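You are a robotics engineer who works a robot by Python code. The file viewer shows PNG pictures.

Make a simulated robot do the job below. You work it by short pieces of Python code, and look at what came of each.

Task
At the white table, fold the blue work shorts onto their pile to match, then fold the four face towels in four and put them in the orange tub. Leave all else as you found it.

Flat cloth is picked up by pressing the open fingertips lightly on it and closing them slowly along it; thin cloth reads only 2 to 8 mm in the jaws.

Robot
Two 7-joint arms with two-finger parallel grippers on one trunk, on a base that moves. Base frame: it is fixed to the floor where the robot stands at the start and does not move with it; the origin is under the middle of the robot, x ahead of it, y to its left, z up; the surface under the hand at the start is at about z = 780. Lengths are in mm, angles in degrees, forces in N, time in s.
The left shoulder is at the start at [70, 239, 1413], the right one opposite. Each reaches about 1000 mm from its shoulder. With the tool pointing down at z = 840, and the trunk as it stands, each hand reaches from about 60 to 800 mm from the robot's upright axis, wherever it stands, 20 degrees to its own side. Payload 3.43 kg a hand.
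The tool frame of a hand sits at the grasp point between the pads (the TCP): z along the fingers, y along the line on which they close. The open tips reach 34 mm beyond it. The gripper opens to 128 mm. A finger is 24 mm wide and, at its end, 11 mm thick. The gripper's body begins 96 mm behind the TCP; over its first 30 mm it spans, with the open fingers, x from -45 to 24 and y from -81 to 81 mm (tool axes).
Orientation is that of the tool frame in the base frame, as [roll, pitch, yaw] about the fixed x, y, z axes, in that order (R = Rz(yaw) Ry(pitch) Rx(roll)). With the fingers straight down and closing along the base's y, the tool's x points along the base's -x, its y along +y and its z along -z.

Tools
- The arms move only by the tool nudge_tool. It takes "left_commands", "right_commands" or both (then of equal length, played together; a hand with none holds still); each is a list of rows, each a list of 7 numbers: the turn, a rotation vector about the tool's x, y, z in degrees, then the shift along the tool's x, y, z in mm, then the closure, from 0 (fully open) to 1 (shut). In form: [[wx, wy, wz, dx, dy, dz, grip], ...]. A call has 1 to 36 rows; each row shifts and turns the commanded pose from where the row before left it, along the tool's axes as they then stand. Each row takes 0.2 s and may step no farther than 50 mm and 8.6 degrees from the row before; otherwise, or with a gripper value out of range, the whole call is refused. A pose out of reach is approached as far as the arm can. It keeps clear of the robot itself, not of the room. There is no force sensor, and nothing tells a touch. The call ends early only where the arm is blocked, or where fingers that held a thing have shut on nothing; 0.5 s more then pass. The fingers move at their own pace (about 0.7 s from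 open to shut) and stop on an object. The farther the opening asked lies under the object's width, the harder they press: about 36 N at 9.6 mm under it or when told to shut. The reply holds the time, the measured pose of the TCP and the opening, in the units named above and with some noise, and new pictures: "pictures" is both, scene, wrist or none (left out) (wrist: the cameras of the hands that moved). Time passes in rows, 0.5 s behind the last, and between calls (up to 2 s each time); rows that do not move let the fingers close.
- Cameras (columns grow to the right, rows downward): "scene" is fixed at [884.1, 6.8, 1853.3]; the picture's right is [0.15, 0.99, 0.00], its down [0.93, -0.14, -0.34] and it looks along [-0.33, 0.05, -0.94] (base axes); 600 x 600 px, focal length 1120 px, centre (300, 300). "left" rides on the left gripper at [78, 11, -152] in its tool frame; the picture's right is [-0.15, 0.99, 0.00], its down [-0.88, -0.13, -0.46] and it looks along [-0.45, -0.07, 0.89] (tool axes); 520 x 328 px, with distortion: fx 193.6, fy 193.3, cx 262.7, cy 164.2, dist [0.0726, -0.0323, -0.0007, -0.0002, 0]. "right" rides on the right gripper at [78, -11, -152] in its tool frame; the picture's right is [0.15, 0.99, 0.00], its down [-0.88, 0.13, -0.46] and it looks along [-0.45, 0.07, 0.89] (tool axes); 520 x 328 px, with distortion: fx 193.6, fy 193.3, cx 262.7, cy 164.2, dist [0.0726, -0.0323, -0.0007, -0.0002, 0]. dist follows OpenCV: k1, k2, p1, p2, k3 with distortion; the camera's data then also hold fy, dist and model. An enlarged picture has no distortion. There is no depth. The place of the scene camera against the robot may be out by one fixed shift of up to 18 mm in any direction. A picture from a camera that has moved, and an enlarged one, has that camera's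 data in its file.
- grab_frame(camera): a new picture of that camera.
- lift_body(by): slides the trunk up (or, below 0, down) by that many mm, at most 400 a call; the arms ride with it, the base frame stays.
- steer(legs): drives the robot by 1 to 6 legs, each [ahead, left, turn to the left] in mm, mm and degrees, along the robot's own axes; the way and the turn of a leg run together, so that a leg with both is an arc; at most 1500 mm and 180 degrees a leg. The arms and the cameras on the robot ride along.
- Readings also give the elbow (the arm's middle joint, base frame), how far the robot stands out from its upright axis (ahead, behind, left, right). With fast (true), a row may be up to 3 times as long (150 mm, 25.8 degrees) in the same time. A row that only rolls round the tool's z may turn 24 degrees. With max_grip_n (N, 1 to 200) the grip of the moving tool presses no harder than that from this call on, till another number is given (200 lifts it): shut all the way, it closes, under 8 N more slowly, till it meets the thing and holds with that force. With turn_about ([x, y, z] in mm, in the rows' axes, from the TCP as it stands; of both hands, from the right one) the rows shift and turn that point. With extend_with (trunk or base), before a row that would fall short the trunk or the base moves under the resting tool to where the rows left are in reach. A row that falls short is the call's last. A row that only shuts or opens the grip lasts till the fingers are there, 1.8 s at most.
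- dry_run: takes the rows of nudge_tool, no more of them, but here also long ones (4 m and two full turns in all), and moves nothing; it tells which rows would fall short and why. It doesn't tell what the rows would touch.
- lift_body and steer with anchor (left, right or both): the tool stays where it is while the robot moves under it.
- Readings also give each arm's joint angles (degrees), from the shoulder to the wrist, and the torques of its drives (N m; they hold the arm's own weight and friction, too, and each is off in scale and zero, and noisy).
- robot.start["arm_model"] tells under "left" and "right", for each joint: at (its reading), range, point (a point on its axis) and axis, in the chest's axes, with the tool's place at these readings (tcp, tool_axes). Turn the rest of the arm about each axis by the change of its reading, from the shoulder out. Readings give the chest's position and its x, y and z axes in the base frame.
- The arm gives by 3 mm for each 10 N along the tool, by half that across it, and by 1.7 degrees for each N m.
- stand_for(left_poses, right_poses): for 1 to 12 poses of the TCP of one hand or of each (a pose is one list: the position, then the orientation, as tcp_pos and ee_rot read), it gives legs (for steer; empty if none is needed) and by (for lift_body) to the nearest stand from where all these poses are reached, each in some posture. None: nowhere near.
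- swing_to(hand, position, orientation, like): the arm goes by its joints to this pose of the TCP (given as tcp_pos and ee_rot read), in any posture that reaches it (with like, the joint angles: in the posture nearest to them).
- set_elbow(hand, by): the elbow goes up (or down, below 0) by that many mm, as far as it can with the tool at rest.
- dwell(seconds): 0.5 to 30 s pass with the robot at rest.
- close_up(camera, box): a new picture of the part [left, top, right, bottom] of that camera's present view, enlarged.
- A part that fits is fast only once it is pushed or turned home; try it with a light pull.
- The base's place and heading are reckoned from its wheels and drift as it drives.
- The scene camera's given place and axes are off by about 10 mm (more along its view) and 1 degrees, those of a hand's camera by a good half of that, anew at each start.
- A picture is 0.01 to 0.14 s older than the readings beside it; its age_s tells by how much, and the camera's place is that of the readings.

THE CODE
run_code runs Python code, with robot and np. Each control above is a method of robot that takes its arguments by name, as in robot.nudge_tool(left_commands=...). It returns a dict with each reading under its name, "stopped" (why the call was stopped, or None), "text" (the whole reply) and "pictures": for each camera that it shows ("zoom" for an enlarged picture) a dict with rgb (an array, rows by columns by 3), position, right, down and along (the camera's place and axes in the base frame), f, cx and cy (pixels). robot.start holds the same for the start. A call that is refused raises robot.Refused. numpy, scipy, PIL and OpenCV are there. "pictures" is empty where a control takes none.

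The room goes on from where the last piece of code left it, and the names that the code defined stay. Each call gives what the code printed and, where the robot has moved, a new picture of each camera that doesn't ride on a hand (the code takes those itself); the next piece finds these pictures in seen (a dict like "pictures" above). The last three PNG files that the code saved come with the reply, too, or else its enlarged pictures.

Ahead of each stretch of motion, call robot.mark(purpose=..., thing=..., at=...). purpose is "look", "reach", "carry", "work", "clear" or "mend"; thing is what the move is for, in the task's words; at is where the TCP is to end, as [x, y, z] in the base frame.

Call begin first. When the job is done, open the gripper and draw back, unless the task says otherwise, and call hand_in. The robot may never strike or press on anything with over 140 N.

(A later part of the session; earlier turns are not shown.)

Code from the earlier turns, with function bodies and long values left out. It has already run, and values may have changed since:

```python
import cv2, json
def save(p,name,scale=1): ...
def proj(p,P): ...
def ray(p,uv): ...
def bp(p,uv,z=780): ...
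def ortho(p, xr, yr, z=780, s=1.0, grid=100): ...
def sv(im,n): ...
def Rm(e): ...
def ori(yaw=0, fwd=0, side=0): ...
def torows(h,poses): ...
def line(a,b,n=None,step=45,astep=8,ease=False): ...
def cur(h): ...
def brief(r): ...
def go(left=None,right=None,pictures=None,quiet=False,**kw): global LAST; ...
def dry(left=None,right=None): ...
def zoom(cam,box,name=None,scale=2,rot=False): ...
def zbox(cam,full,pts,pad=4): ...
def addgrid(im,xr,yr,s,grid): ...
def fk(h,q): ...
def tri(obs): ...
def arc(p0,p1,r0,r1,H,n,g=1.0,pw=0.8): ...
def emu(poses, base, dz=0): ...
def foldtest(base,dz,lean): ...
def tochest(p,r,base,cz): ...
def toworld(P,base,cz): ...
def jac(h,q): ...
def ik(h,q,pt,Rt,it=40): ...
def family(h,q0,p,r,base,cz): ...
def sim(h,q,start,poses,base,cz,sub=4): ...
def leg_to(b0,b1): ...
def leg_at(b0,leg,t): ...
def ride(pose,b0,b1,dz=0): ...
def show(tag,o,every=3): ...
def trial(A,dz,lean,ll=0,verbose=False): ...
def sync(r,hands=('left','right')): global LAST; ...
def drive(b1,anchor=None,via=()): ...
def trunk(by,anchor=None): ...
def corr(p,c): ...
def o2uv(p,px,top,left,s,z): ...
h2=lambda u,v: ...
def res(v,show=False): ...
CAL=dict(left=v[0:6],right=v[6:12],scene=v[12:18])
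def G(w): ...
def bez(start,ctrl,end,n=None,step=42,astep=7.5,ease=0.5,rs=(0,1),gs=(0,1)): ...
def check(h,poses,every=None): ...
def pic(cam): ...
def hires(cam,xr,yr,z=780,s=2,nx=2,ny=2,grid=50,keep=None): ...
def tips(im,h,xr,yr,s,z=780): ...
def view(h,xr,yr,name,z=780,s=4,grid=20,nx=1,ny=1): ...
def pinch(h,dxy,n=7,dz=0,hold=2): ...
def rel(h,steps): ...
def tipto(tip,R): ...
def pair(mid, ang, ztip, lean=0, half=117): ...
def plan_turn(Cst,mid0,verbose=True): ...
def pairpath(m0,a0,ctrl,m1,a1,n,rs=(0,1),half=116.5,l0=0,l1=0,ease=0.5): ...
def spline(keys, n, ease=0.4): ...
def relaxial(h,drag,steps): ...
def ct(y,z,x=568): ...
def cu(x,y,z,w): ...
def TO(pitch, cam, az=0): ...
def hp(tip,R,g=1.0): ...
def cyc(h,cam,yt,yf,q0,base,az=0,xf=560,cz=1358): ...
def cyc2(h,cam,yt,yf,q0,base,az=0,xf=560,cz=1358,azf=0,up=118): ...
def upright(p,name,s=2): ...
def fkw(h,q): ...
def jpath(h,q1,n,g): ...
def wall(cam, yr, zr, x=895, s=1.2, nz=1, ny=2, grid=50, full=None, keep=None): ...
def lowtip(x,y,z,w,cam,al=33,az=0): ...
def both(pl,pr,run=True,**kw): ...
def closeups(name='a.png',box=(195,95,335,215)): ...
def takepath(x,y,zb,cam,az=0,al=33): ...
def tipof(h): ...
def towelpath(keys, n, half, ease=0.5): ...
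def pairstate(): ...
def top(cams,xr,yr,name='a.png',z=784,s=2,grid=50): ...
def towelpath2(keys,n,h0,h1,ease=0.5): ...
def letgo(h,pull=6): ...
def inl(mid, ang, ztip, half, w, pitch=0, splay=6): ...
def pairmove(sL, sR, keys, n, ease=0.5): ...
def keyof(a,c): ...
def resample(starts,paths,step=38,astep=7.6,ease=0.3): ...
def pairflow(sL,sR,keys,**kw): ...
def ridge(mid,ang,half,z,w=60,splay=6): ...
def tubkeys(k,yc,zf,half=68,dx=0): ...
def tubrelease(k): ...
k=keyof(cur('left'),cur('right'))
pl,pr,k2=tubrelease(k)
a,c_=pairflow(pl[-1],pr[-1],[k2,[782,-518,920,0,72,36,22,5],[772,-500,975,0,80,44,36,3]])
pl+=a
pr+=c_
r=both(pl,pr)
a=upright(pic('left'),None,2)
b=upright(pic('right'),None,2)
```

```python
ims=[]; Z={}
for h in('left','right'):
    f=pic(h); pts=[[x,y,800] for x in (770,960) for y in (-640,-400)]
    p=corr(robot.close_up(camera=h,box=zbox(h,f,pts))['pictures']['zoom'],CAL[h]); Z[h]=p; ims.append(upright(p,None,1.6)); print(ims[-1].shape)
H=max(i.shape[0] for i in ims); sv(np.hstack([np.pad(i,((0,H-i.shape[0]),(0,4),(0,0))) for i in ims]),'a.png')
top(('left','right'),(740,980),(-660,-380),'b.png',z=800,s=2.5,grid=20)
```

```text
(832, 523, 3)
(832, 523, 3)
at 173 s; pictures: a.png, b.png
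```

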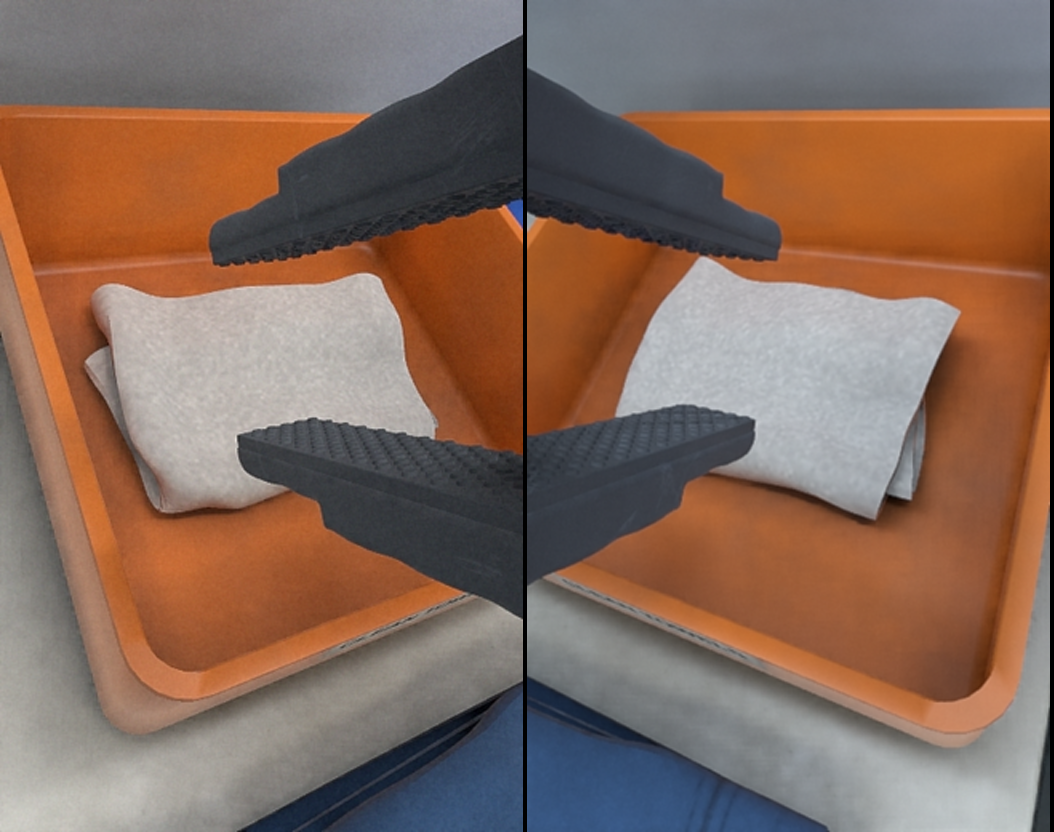

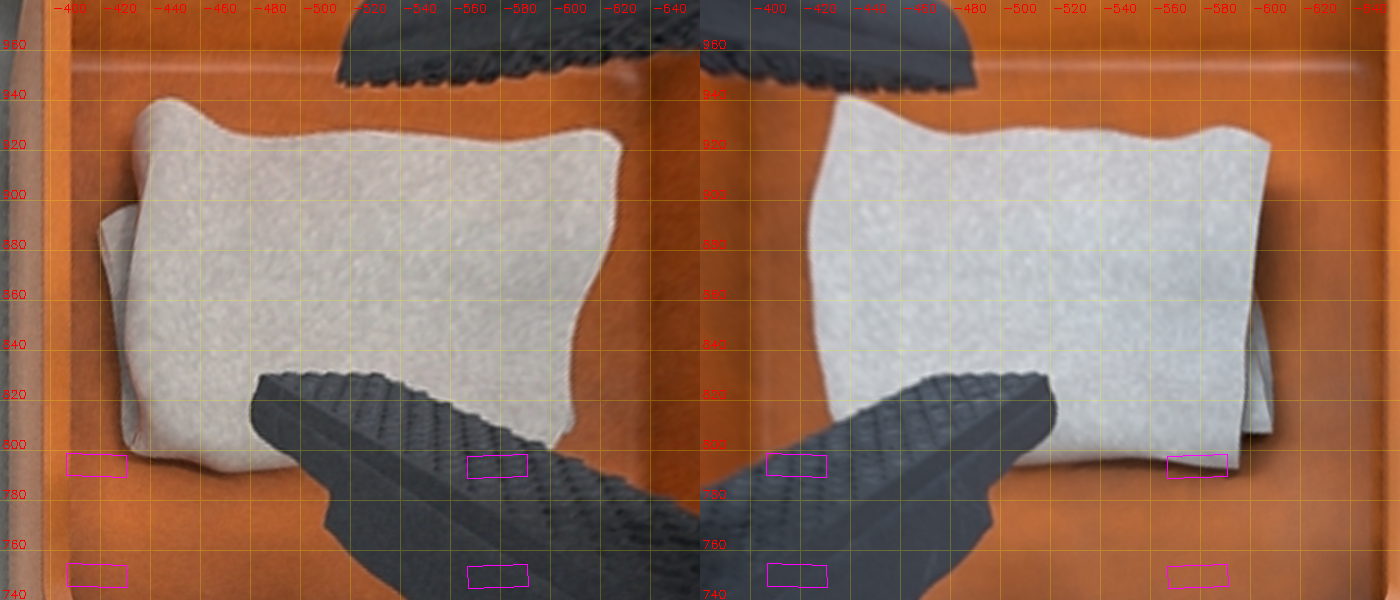

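```python
ims=[]
for h,pts in(('left',[[x,y,800] for x in (790,950) for y in (-470,-405)]),('right',[[x,y,800] for x in (790,950) for y in (-640,-570)])):
    f=pic(h); acc=[]
    for i in range(4):
        p=corr(robot.close_up(camera=h,box=zbox(h,f,pts))['pictures']['zoom'],CAL[h]); acc.append(p['rgb'].astype(float))
    p=dict(p); a=np.mean(acc,0); p['rgb']=np.clip(255*(a/255)**0.7,0,255).astype(np.uint8); Z[h+'z']=p; ims.append(upright(p,None,2))
H=max(i.shape[0] for i in ims); sv(np.hstack([np.pad(i,((0,H-i.shape[0]),(0,4),(0,0))) for i in ims]),'a.png')
print(Z['leftz']['position'],Z['rightz']['position'])
```

```text
[ 677.31535319 -329.40214223 1121.59032147] [ 674.13781125 -662.12304658 1128.6755818 ]
at 173 s; pictures: a.png
```

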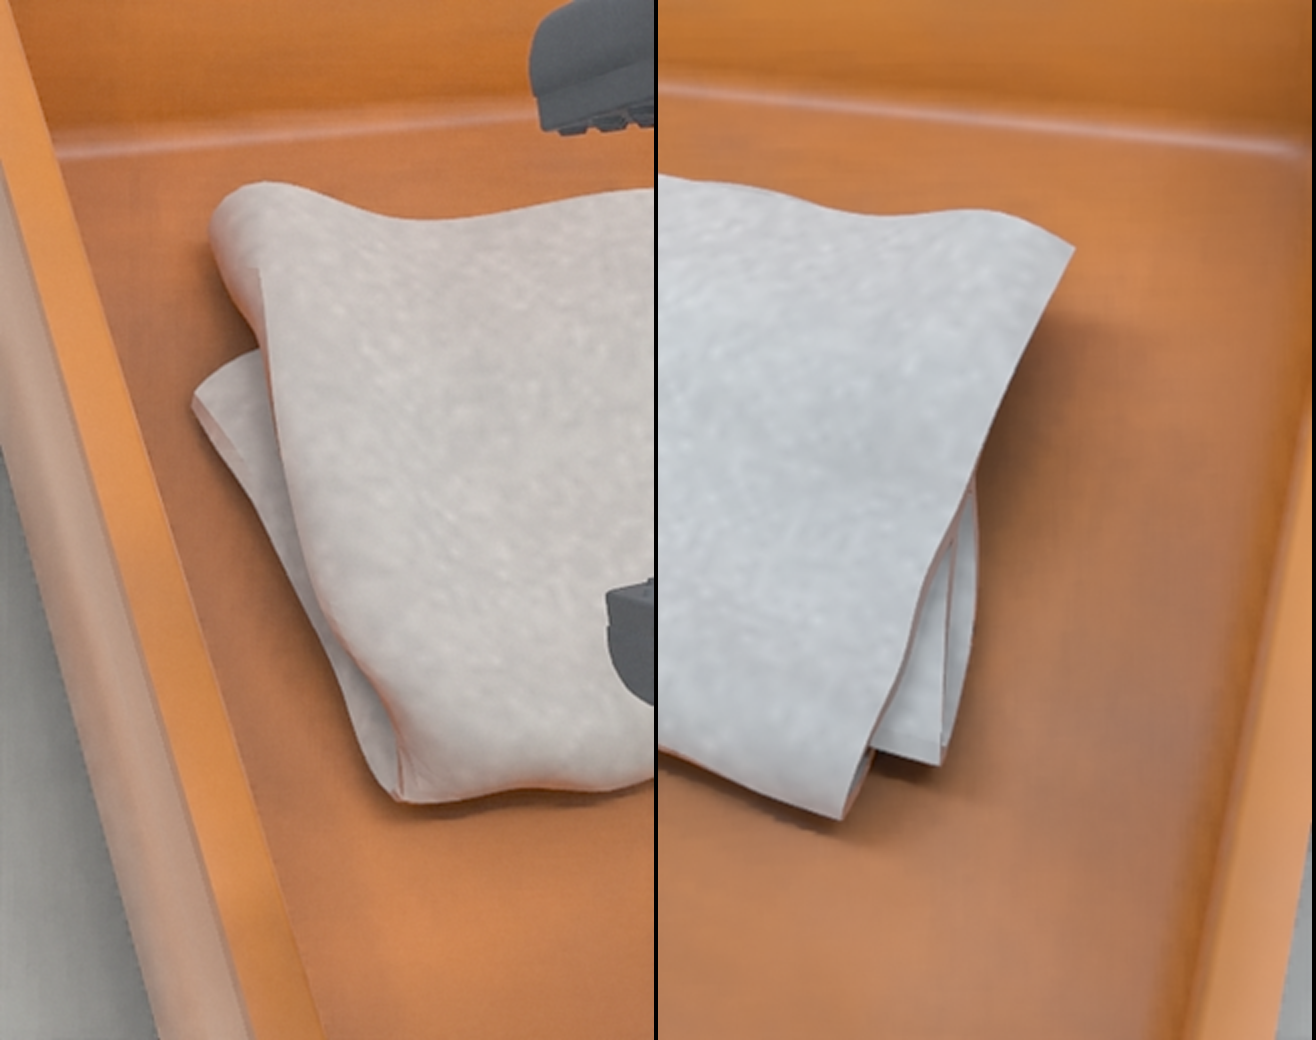

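```python
from scipy.ndimage import gaussian_filter, uniform_filter
def avgzoom(h,pts,n=3):
    f=pic(h); acc=[]
    for i in range(n):
        p=corr(robot.close_up(camera=h,box=zbox(h,f,pts))['pictures']['zoom'],CAL[h]); acc.append(p['rgb'].astype(float))
    p=dict(p); p['rgb']=np.mean(acc,0).astype(np.uint8); return p
def sweep(pa,pb,xr,yr,zs,s=2,win=30,dxs=(0,)):
    best=None; C=[]
    for z in zs:
        A=ortho(pa,xr,yr,z,s,0).astype(float).mean(2); B=ortho(pb,xr,yr,z,s,0).astype(float).mean(2)
        A=gaussian_filter(A,1)-gaussian_filter(A,5); B=gaussian_filter(B,1)-gaussian_filter(B,5)
        A=np.clip(A,-6,6);B=np.clip(B,-6,6)
        c=[]
        for dx in dxs:
            Bs=np.roll(B,dx,0); c.append(uniform_filter(A*Bs,win)/np.sqrt(uniform_filter(A*A,win)*uniform_filter(Bs*Bs,win)+1e-6))
        C.append(np.max(c,0))
    C=np.array(C); return np.array(zs)[C.argmax(0)],C.max(0)
pts=[[x,y,800] for x in (785,945) for y in (-620,-420)]
pa,pb=avgzoom('left',pts),avgzoom('right',pts)
xr,yr=(780,950),(-630,-410)
Hm,Cm=sweep(pa,pb,xr,yr,np.arange(786,830,1.),dxs=range(-8,9))
ys=np.arange(-440,-610,-15)
print('     ',ys)
for x in range(925,790,-10):
    r=int((xr[1]-x)*2); print(x,' '.join(('%4d'%Hm[r,int((yr[1]-y)*2)] if Cm[r,int((yr[1]-y)*2)]>0.55 else '   .') for y in ys))
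```

```text
[-440 -455 -470 -485 -500 -515 -530 -545 -560 -575 -590 -605]
925    .  808  804  804  807  808  808  810  806  810  812  816
915    .  809  805  806  821  812  815  815  815  817  821  821
905  810    .  806  807  828  826  825  816  816  817  822  819
895  811    .  808  809    .  816  817  817  827  818    .  820
885  812  810  808  810  813  816  818  818  819  819  823  820
875  812    .  807  810  813  813    .  817  818  820  822  821
865  812    .  805  807    .    .    .    .    .  818    .  818
855  811    .  804  804  805  806  807  808    .    .    .  813
845    .    .  804  804  805  805  806  806  806  808  810  811
835  803    .  805  805  800  807  806  806  806  807  810  810
825  805    .    .  815  816  816  820    .    .  808  809  802
815  807    .    .    .  829  824  828    .    .    .  810  802
805    .    .    .    .    .    .    .    .    .    .    .    .
795    .    .    .    .  786    .    .    .    .    .    .    .
at 173 s; pictures: 435_zoom.png, 436_zoom.png, 437_zoom.png
```

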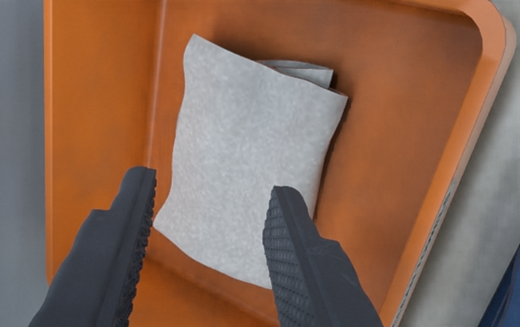

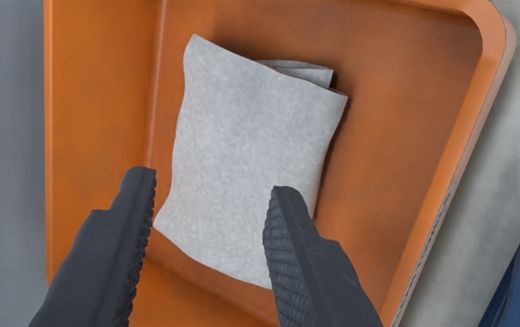

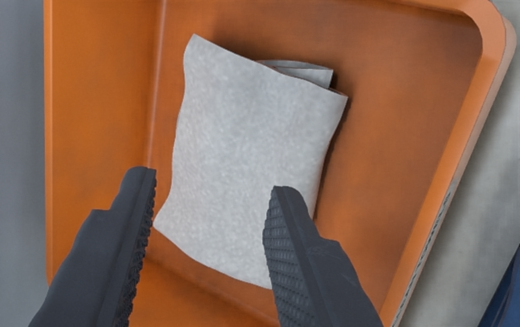

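```python
k=keyof(cur('left'),cur('right')); print(np.round(k,1))
pl,pr=pairflow(cur('left'),cur('right'),[k,[792,-511,915,0,70,40,22,6],[802,-515,850,0,66,38,10,7],[804,-515,812,0,65,38,7,7]])
for z,w in[(801,38),(795,38),(794,38),(794.2,32),(794.4,26),(794.8,20),(795.2,13),(795.6,6),(796,0),(796,0),(796,0)]:
    a,c=inl((804,-515),0,z,65,w,7,7); pl.append(a); pr.append(c)
robot.mark(purpose='mend',thing='white face towel (lower half tucked under in the tub)',at=[800,-515,829])
r=both(pl,pr)
closeups('a.png',box=(160,70,370,240))
```

```text
[ 772. -500.  975.   -0.   80.   44.   36.    3.]
left rows 16 maxerr 0 elbow min [ 590. -186. 1232.] max [ 610. -123. 1362.] qend [  75.   -1. -118.   55.   90.  -49.  -29.]
right rows 16 maxerr 0 elbow min [ 485. -899. 1174.] max [ 522. -816. 1222.] qend [ 61.  31. -86.  73.  69. -62. -45.]
every row is in reach
t 178.0 stopped None
  left [800.0, -444.7, 832.1] [172.9, 7.4, 89.0] w 6.8 err [0.1 1.2 2.6] 0.5 q [75.4, -0.4, -117.4, 56.4, 89.1, -49.3, -28.9] elb [593.0, -179.0, 1237.0]
  right [800.2, -582.8, 833.8] [-172.6, 6.7, -89.3] w 7.3 err [0.3 1.3 4.3] 0.5 q [61.3, 30.7, -85.9, 74.1, 68.0, -63.2, -44.3] elb [521.0, -817.0, 1177.0]
  base [113.9, -387.8, 0.2] chest [117.4, -387.6, 1359.3]
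at 178 s; pictures: scene, a.png
```

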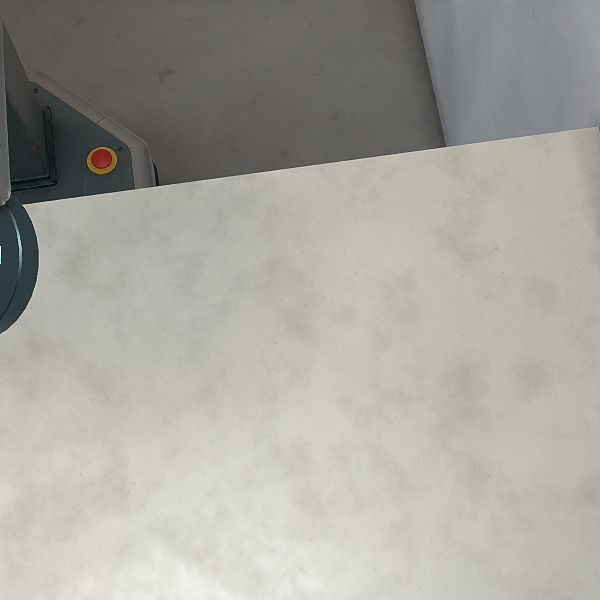

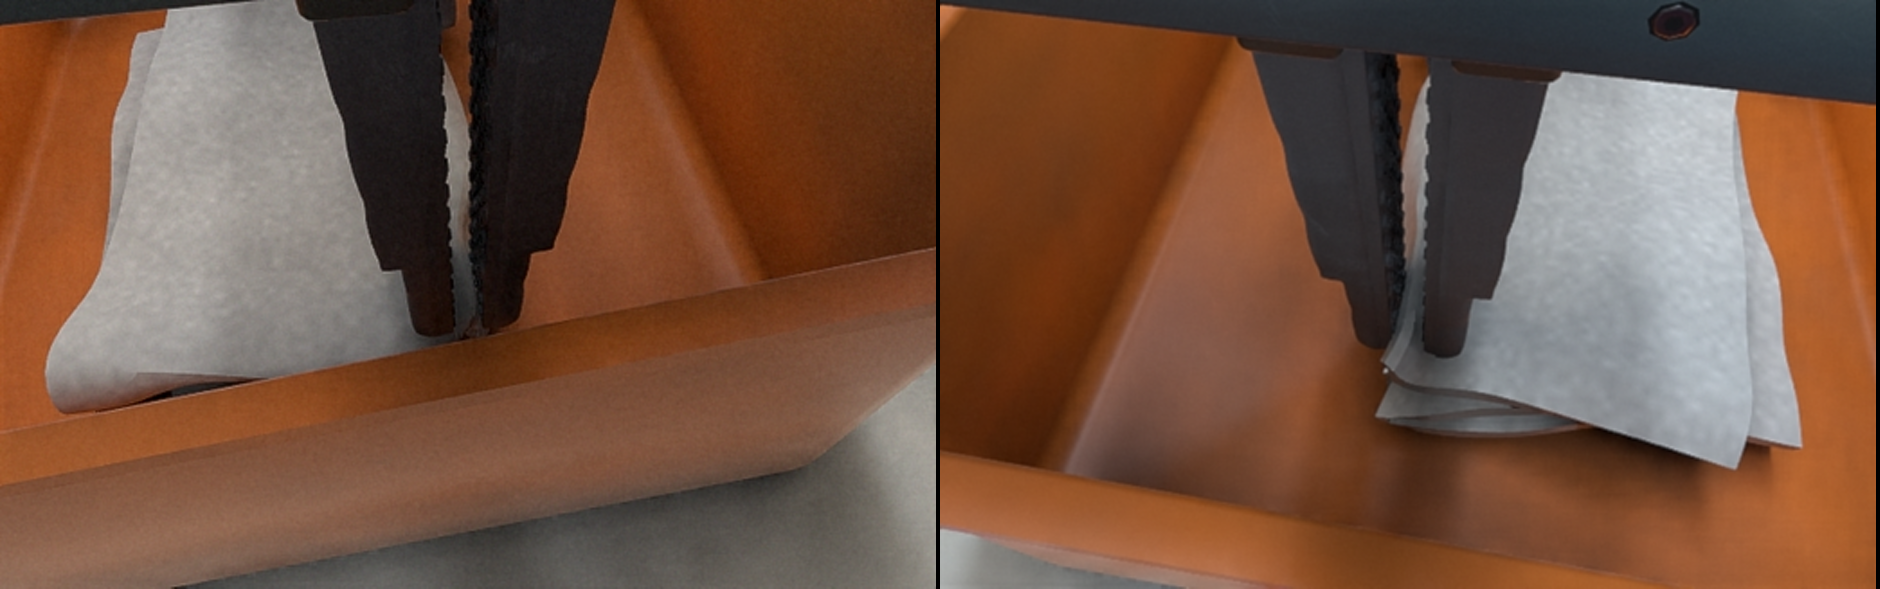

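```python
ims=[]
for h in('left','right'):
    p=avgzoom(h,[[x,y,800] for x in (785,945) for y in (-620,-420)],2); p['rgb']=np.clip(255*(p['rgb']/255)**0.75,0,255).astype(np.uint8); ims.append(upright(p,None,1.8)); Z[h]=p
H=max(i.shape[0] for i in ims); sv(np.hstack([np.pad(i,((0,H-i.shape[0]),(0,4),(0,0))) for i in ims]),'a.png')
top(('left','right'),(740,980),(-660,-380),'b.png',z=802,s=2.5,grid=20)
```

```text
at 178 s; pictures: a.png, b.png
```

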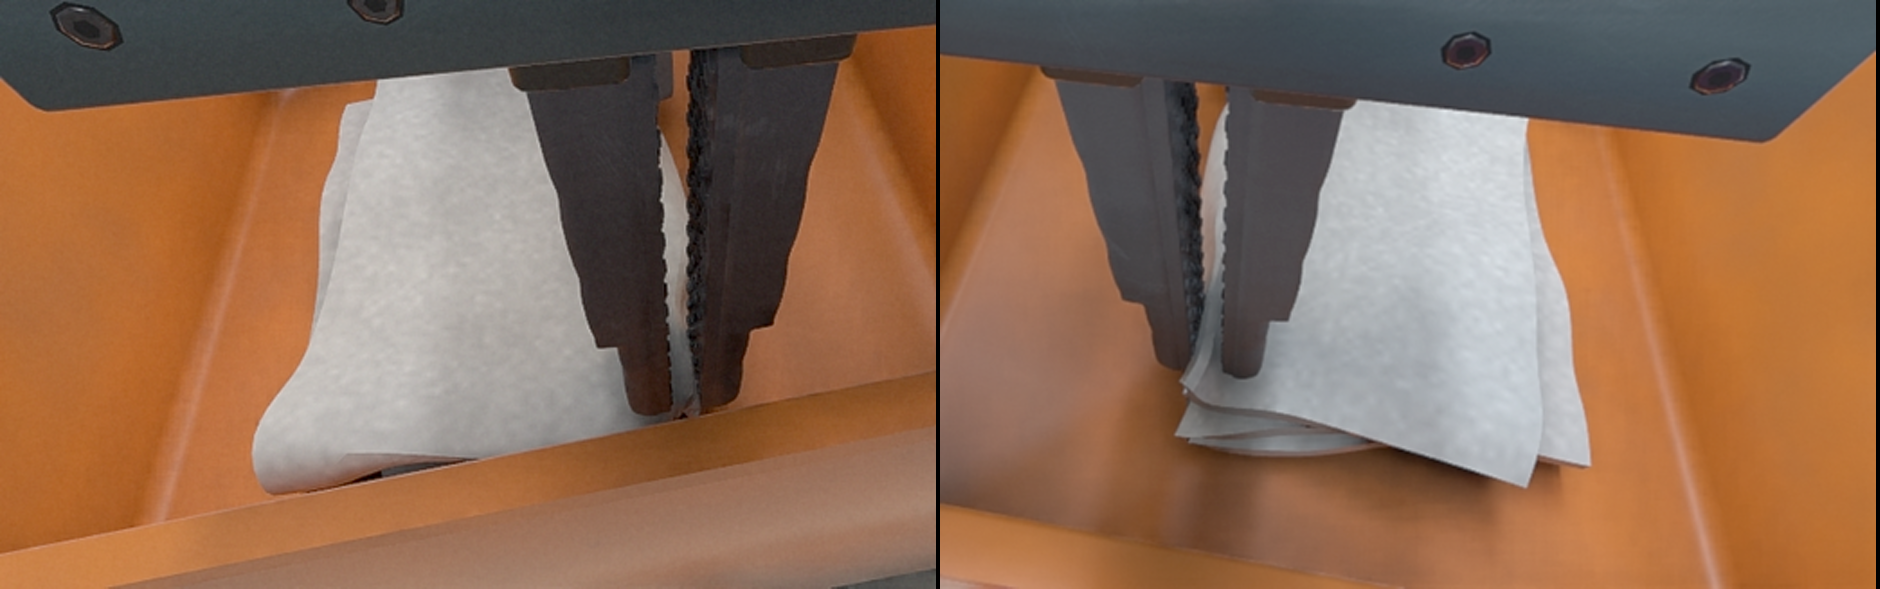

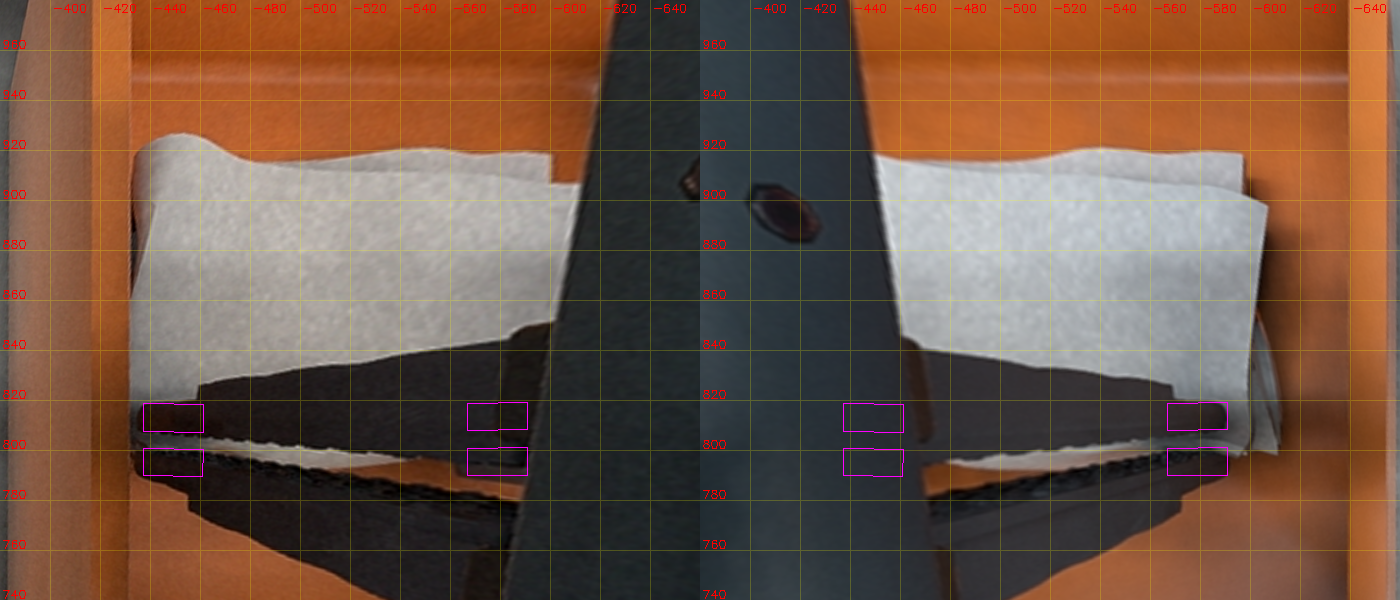

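```python
k=keyof(cur('left'),cur('right'))
pl,pr=pairmove(None,None,[k,[800,-515,808,0,65,0,7,7],[789,-515,817,0,65,0,6,7],[776,-515,814,0,65,0,4,7],[766,-515,805,0,65,0,3,7]],7,0.4)
robot.mark(purpose='mend',thing='white face towel (draw the tucked end out)',at=[764,-515,839])
r=both(pl,pr)
def tubpics(xr=(745,945)):
    ims=[]
    for h in('left','right'):
        p=avgzoom(h,[[x,y,800] for x in xr for y in (-620,-420)],2); Z[h]=dict(p); p['rgb']=np.clip(255*(p['rgb']/255)**0.75,0,255).astype(np.uint8); ims.append(upright(p,None,1.8))
    H=max(i.shape[0] for i in ims); sv(np.hstack([np.pad(i,((0,H-i.shape[0]),(0,4),(0,0))) for i in ims]),'a.png')
tubpics()
top(('left','right'),(720,960),(-660,-380),'b.png',z=802,s=2.5,grid=20)
```

```text
left rows 7 maxerr 0 elbow min [ 592. -182. 1238.] max [ 596. -169. 1252.] qend [  76.    1. -118.   63.   90.  -52.  -26.]
right rows 7 maxerr 0 elbow min [ 513. -833. 1177.] max [ 520. -819. 1184.] qend [ 61.  33. -86.  79.  70. -67. -42.]
every row is in reach
t 180.1 stopped None
  left [763.8, -444.7, 840.0] [176.6, 6.9, 89.8] w 5.7 err [-0.4  1.2  1.3] 0.4 q [76.7, 1.7, -117.0, 64.1, 88.7, -52.0, -23.9] elb [596.0, -163.0, 1247.0]
  right [763.9, -582.8, 840.0] [-176.7, 7.0, -89.7] w 6.5 err [-0.3  1.3  1.3] 0.3 q [61.8, 33.3, -87.1, 80.1, 70.5, -66.2, -41.4] elb [515.0, -834.0, 1183.0]
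  base [113.9, -387.8, 0.2] chest [118.4, -387.8, 1359.1]
at 180 s; pictures: scene, a.png, b.png
```

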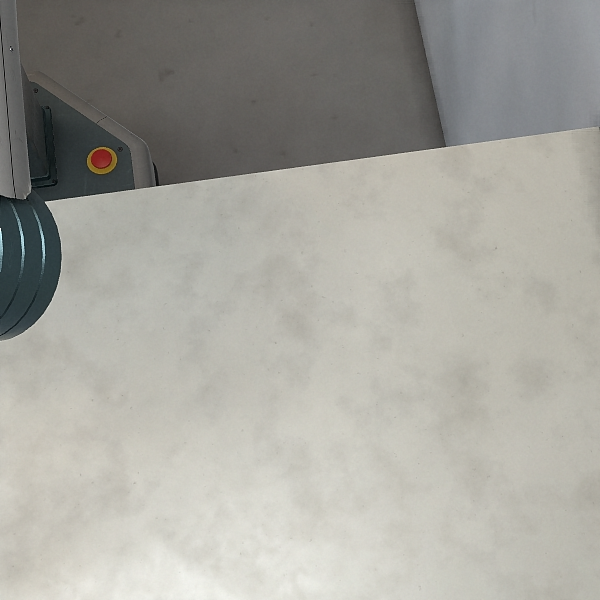

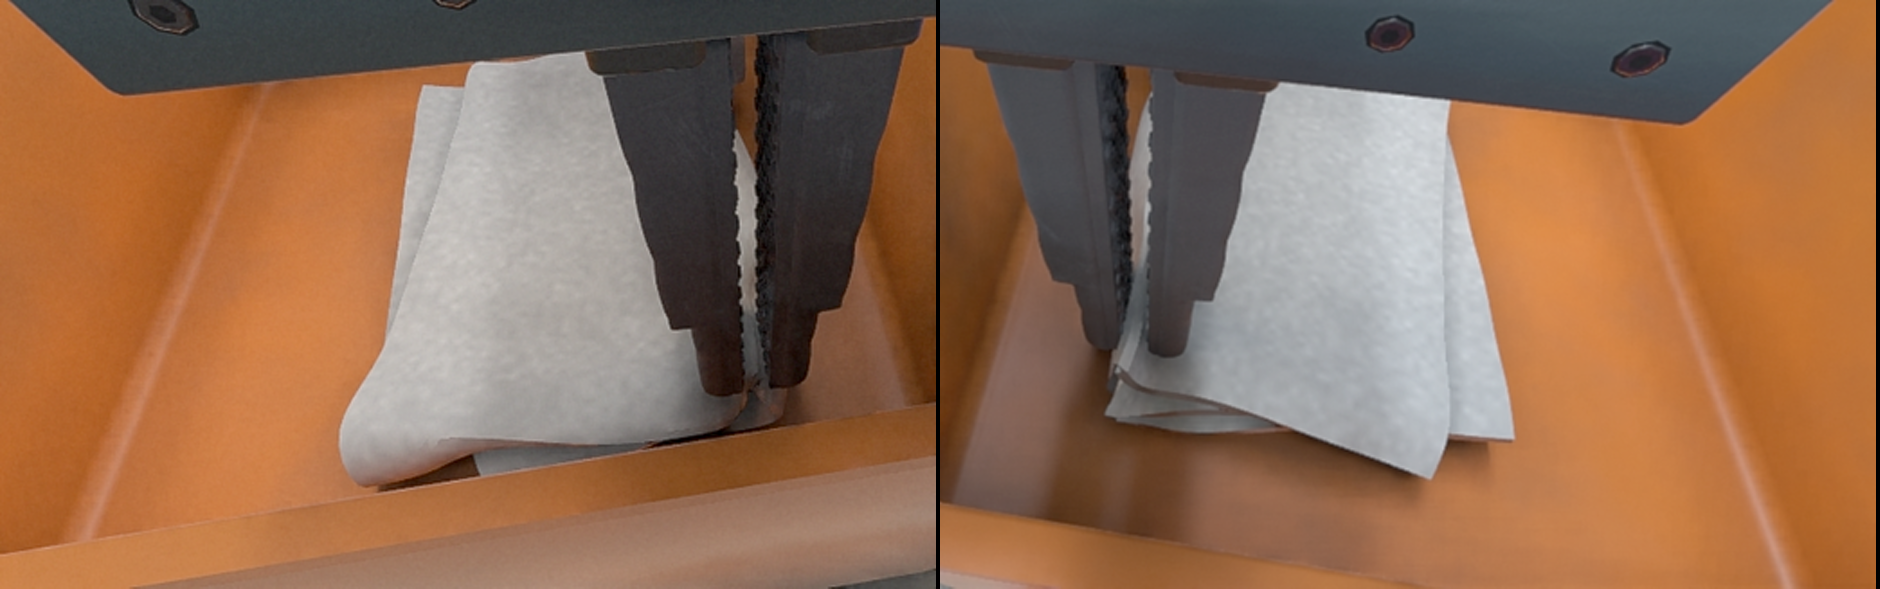

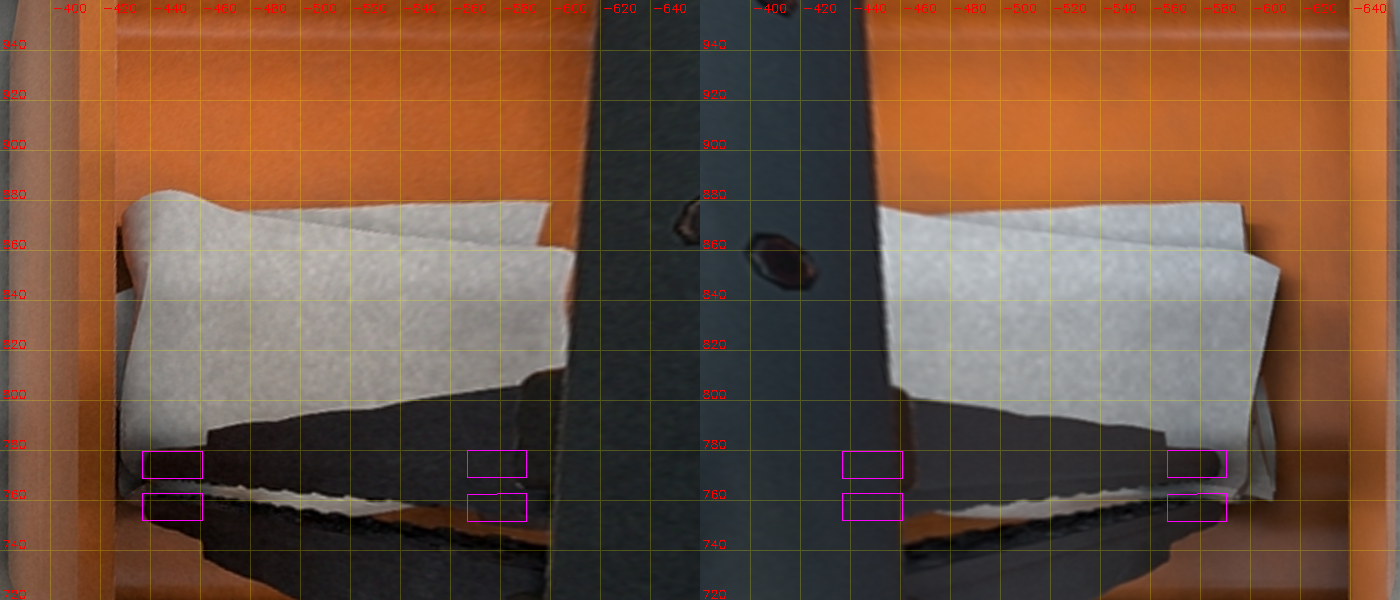

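```python
def hmap(pa,pb,xr,yr,zs,dx=10,dy=15,thr=0.5,win=26):
    Hm,Cm=sweep(pa,pb,xr,yr,zs,dxs=range(-8,9),win=win); ys=np.arange(yr[1]-20,yr[0]+10,-dy)
    print('   ',' '.join('%4d'%y for y in ys))
    for x in range(xr[1]-10,xr[0]+5,-dx):
        r=int((xr[1]-x)*2); print(x,' '.join(('%4d'%Hm[r,int((yr[1]-y)*2)] if Cm[r,int((yr[1]-y)*2)]>thr else '   .') for y in ys))
hmap(Z['left'],Z['right'],(770,895),(-630,-420),np.arange(786,835,1.))
p=avgzoom('right',[[x,y,805] for x in (755,890) for y in (-622,-585)],5); a=p['rgb'].astype(float); p['rgb']=np.clip(255*(a/255)**0.55,0,255).astype(np.uint8); upright(p,'a.png',3); print(p['position'],Z['left']['position'])
```

```text
-440 -455 -470 -485 -500 -515 -530 -545 -560 -575 -590 -605
885    .    .  803  799  799  795  795  799  797  802  804  795
875  789  796  808  815  815  812  810  812  813  803  803    .
865  789    .  807  807  825  833  827  829  825  802  801  809
855  790  790  807  807  807  807  806  806  812  806  808  801
845  792    .  807  806  806  805  805  826  805  806  807  801
835  791    .  806  806  805  805  804  804  805  805    .  802
825  789  791  805  806  806  804  804  804  804  806  808  803
815  787    .  804  805  805  804  804  804  804  806  787  821
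805    .    .    .    .  804  794  789    .    .    .    .  821
795    .    .    .    .  786  803  799    .    .    .  795  821
785    .    .    .  789  824  810    .    .    .    .    .  820
[ 766.50812807 -674.98494224  980.35511925] [ 765.89966834 -348.06060089  974.58990674]
at 180 s; pictures: a.png
```

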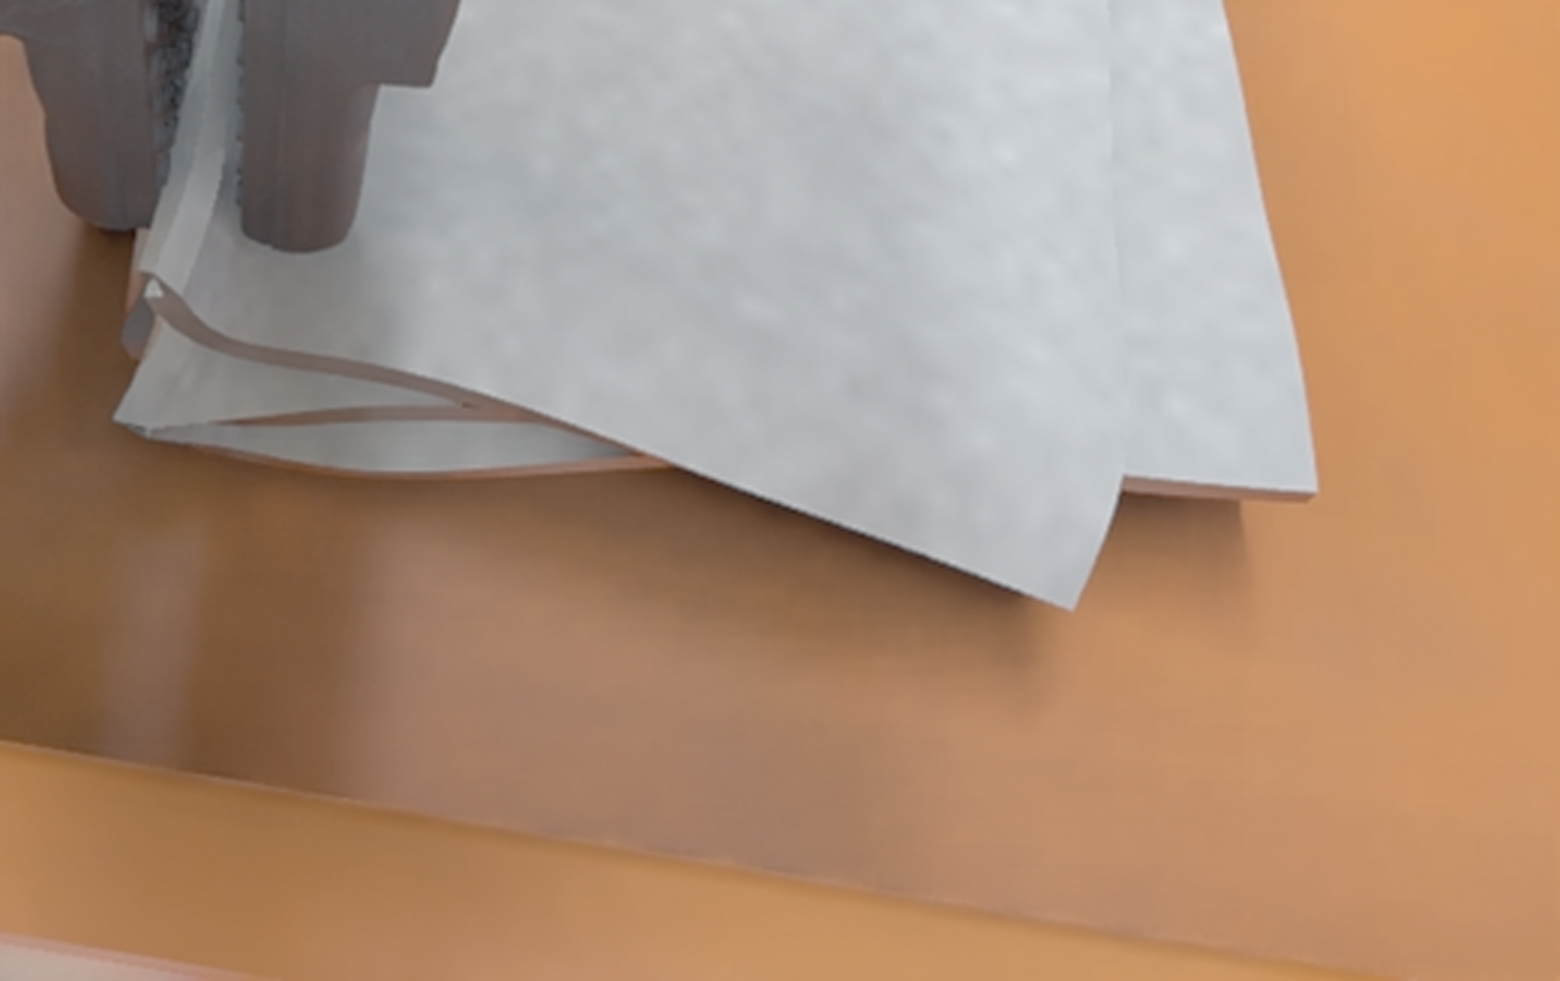

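```python
KL=[(766,805,0),(765,807,16),(763,810,24),(762,816,26),(762,828,27)]
KR=[(766,804,0),(769,803.5,16),(773,803.5,24),(776,808,27),(773,826,27)]
pl=[inl((x,-515),0,z,65,w,3,7)[0] for x,z,w in KL[1:]]; pr=[inl((x,-515),0,z,65,w,3,7)[1] for x,z,w in KR[1:]]
a,c=pairflow(pl[-1],pr[-1],[[767,-515,827,0,65,27,3,7],[770,-512,880,0,67,32,10,7],[768,-495,950,0,74,40,28,5],[760,-470,990,0,82,46,46,2]])
robot.mark(purpose='clear',thing='white face towel',at=[736,-470,1014])
r=both(pl+a,pr+c)
tubpics((745,900))
top(('left','right'),(720,960),(-660,-380),'b.png',z=802,s=2.5,grid=20)
```

```text
left rows 11 maxerr 0 elbow min [ 594. -166. 1244.] max [ 610. -107. 1377.] qend [  94.    9. -127.  113.   32.  -75.   36.]
right rows 11 maxerr 0 elbow min [ 486. -897. 1181.] max [ 519. -828. 1229.] qend [ 63.  42. -88. 124.  18. -81.  -4.]
every row is in reach
t 182.9 stopped None
  left [735.4, -384.6, 1014.3] [133.9, 1.4, 88.6] w 44.8 err [-0.2  2.2  0.7] 0.1 q [95.3, 8.8, -127.2, 114.1, 32.5, -75.4, 37.0] elb [609.0, -107.0, 1380.0]
  right [735.1, -552.2, 1013.9] [-133.9, 1.2, -88.6] w 46.2 err [-0.5  1.   0.3] 0.2 q [63.0, 41.9, -88.1, 124.1, 18.3, -81.3, -3.9] elb [487.0, -888.0, 1206.0]
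  base [113.9, -387.8, 0.2] chest [118.0, -387.5, 1359.4]
at 183 s; pictures: scene, a.png, b.png
```

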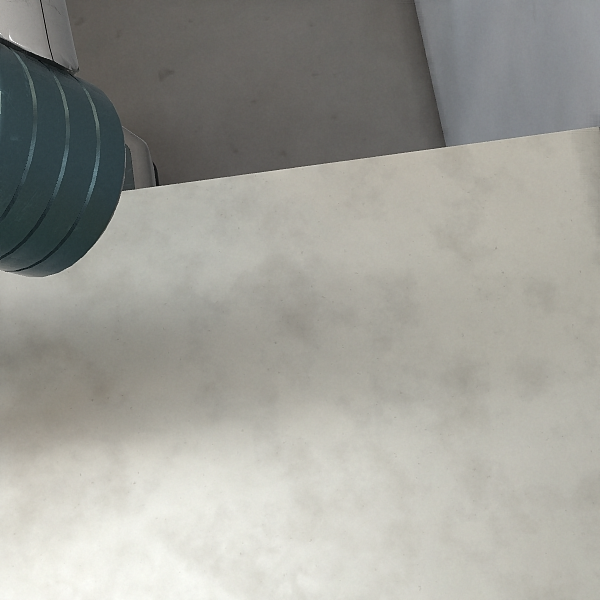

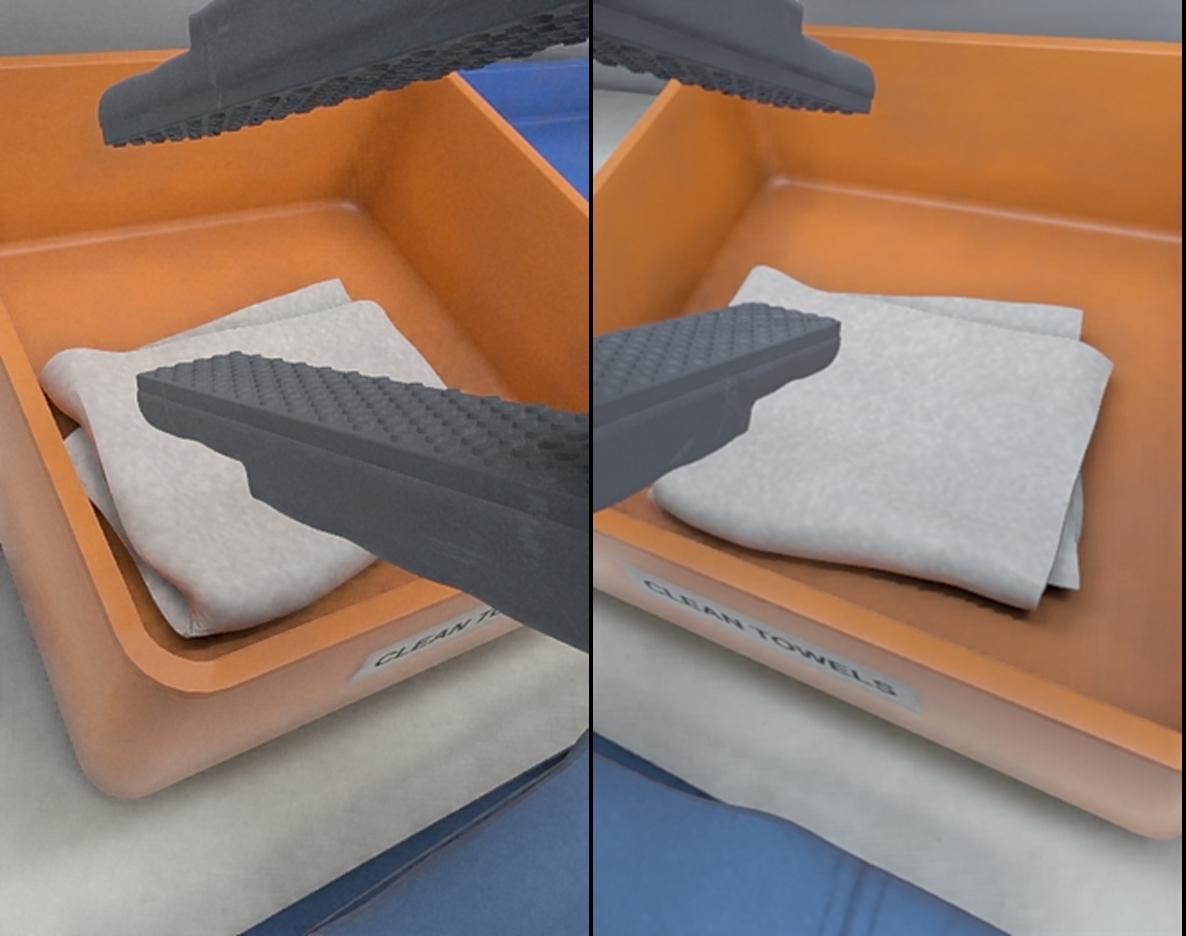

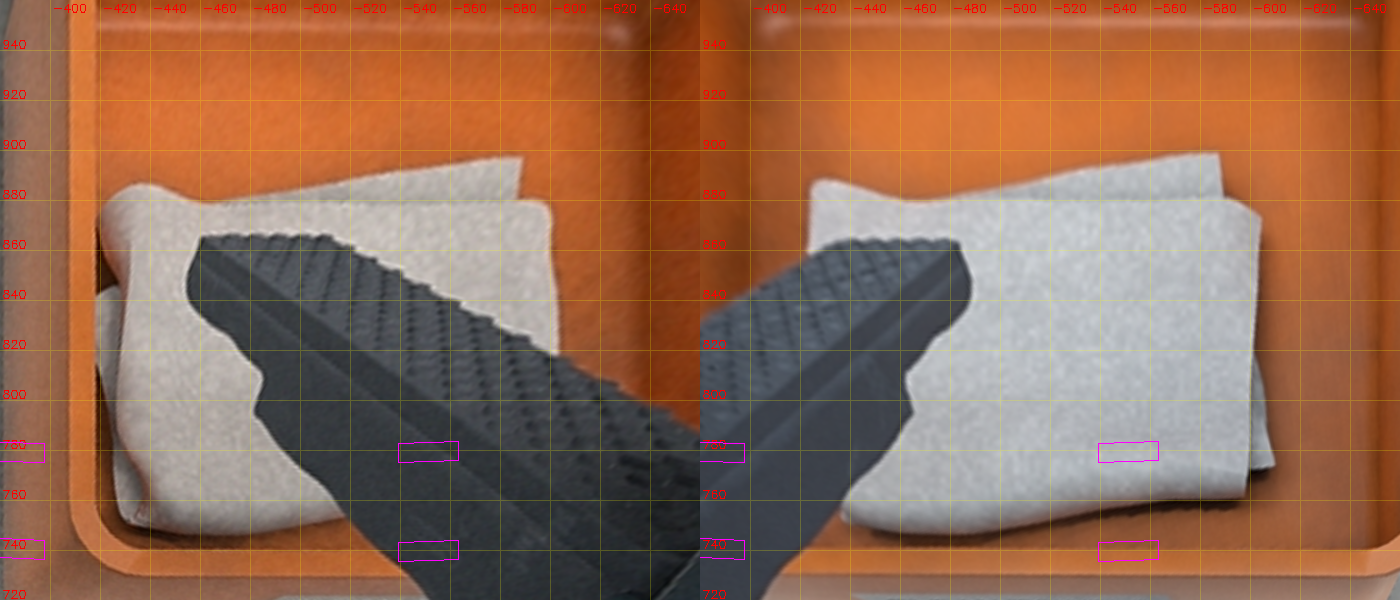

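```python
def approach(h,end,cam,back=110,drop=30):
    return bez(cur(h),[end[0]+[-back,0,-drop]],end)
for yl,yr_ in[(-230,-423)]:
    eL=lowtip(800,yl,1078,50,1,al=20); eR=lowtip(800,yr_,1078,50,-1,al=20)
    pl=line(cur('left'),eL,n=12)+line(eL,lowtip(885,yl,1098,50,1))+takepath(902,yl,1115,1); pr=line(cur('right'),eR,n=12)+line(eR,lowtip(885,yr_,1098,50,-1))+takepath(902,yr_,1115,-1)
    y=(yl+yr_)/2
    a,c=towelpath([[915,y,1137,123,0,0,0],[850,y,1150,108,0,0,0],[760,y,1205,80,0,0,0],[690,y,1265,50,0,0,0],[640,y,1290,30,0,0,0]],19,96.5)
    for h,P in(('left',pl+a),('right',pr+c)):
        o=check(h,P)
        for i in range(0,len(o),4): print(i,o[i][0].round(),round(o[i][1]),o[i][2][3].round(),o[i][2][5].round())
print([ (j['range']) for j in robot.start['arm_model']['left']['joints']] if 'joints' in robot.start['arm_model']['left'] else robot.start['arm_model']['left'].keys())
```

```text
left rows 43 maxerr 12 elbow min [ 511. -104. 1236.] max [ 608.  106. 1471.] qend [107.  40. -78. 134.  86. -99.   3.]
0 [  94.    9. -129.  116.   26.  -80.   40.] 0 [ 608. -104. 1373.] [ 548. -366. 1167.]
4 [  92.   11. -138.  120.    4.  -98.   48.] 0 [ 607.  -89. 1349.] [ 515. -317. 1116.]
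8 [  88.   12. -147.  116.  -16. -113.   51.] 0 [ 602.  -73. 1317.] [ 513. -267. 1054.]
12 [  77.   22. -137.   98.  -44. -112.   43.] 0 [ 572.  -10. 1246.] [ 585. -230.  990.]
16 [  77.   18. -135.   82.  -44. -105.   50.] 0 [ 579.  -33. 1245.] [ 672. -230.  986.]
20 [  78.   18. -134.   81.  -43. -103.   50.] 0 [ 581.  -34. 1251.] [ 682. -230.  995.]
24 [  78.   19. -135.   85.  -42. -104.   49.] 0 [ 580.  -27. 1255.] [ 668. -230.  999.]
28 [  85.   25. -134.  109.  -35. -105.   39.] 0 [ 574.   16. 1303.] [ 584. -230. 1071.]
32 [  95.   32. -128.  135.  -12. -103.   29.] 0 [ 557.   59. 1376.] [ 504. -230. 1209.]
36 [100.  39. -98. 143.  36. -98.  13.] 12 [ 528.   98. 1419.] [ 486. -235. 1380.]
40 [105.  40. -81. 138.  75. -99.   5.] 0 [ 514.  105. 1459.] [ 489. -230. 1494.]
right rows 43 maxerr 195 elbow min [ 408. -881. 1014.] max [ 563. -506. 1195.] qend [  29.  -14.  -28.  137.  -21. -112.  -77.]
0 [ 61.  41. -89. 125.  11. -82.  -2.] 0 [ 487. -881. 1195.] [ 548. -550. 1167.]
4 [ 56.  34. -94. 123. -18. -89.   4.] 0 [ 494. -839. 1153.] [ 515. -504. 1116.]
8 [ 54.  27. -98. 113. -44. -92.   8.] 0 [ 502. -789. 1122.] [ 513. -458. 1054.]
12 [  55.   18. -101.   92.  -63.  -92.   20.] 0 [ 521. -730. 1116.] [ 585. -423.  990.]
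16 [  58.   14. -100.   75.  -65.  -87.   30.] 0 [ 540. -698. 1133.] [ 672. -423.  986.]
20 [  59.   14. -100.   74.  -65.  -86.   31.] 0 [ 544. -696. 1139.] [ 682. -423.  995.]
24 [ 59.  15. -99.  78. -63. -86.  28.] 0 [ 542. -705. 1138.] [ 668. -423.  999.]
28 [ 59.  21. -97. 102. -50. -89.  11.] 0 [ 535. -749. 1147.] [ 584. -423. 1071.]
32 [  62.   22.  -87.  127.  -24. -103.   -8.] 0 [ 547. -756. 1172.] [ 504. -423. 1209.]
36 [  33.  -14.  -32.  136.  -29. -112.  -78.] 20 [ 430. -506. 1030.] [ 476. -426. 1355.]
40 [  30.  -14.  -29.  136.  -23. -112.  -78.] 152 [ 417. -507. 1020.] [ 484. -440. 1345.]
dict_keys(['at', 'range', 'point', 'axis', 'slides', 'tcp', 'tool_axes'])
at 183 s; pictures: none, as the robot has not moved
```

```python
robot.mark(purpose='reach',thing='pink face towel',at=[667,-408,1014])
drive((45,-326,0))
a=wall('left',(-480,-170),(1070,1250),x=902,s=2,ny=1); b=wall('right',(-480,-170),(1070,1250),x=902,s=2,ny=1)
sv(np.hstack([a,b]),'a.png')
sv(np.hstack([upright(pic('left'),None,1.5),upright(pic('right'),None,1.5)]),'b.png')
```

```text
t 184.9 stopped None
  left [665.7, -322.2, 1013.7] [134.0, 1.2, 88.6] w 44.8 err [0. 0. 0.] 0.0 q [95.3, 8.7, -127.2, 114.1, 32.6, -75.5, 37.0] elb [541.0, -44.0, 1379.0]
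  right [665.4, -489.8, 1013.9] [-134.0, 1.2, -88.7] w 46.2 err [0. 0. 0.] 0.0 q [63.1, 42.0, -88.1, 124.2, 18.4, -81.3, -4.0] elb [416.0, -825.0, 1207.0]
  base [41.6, -318.9, 0.1] chest [49.1, -324.1, 1359.3]
at 185 s; pictures: scene, a.png, b.png
```

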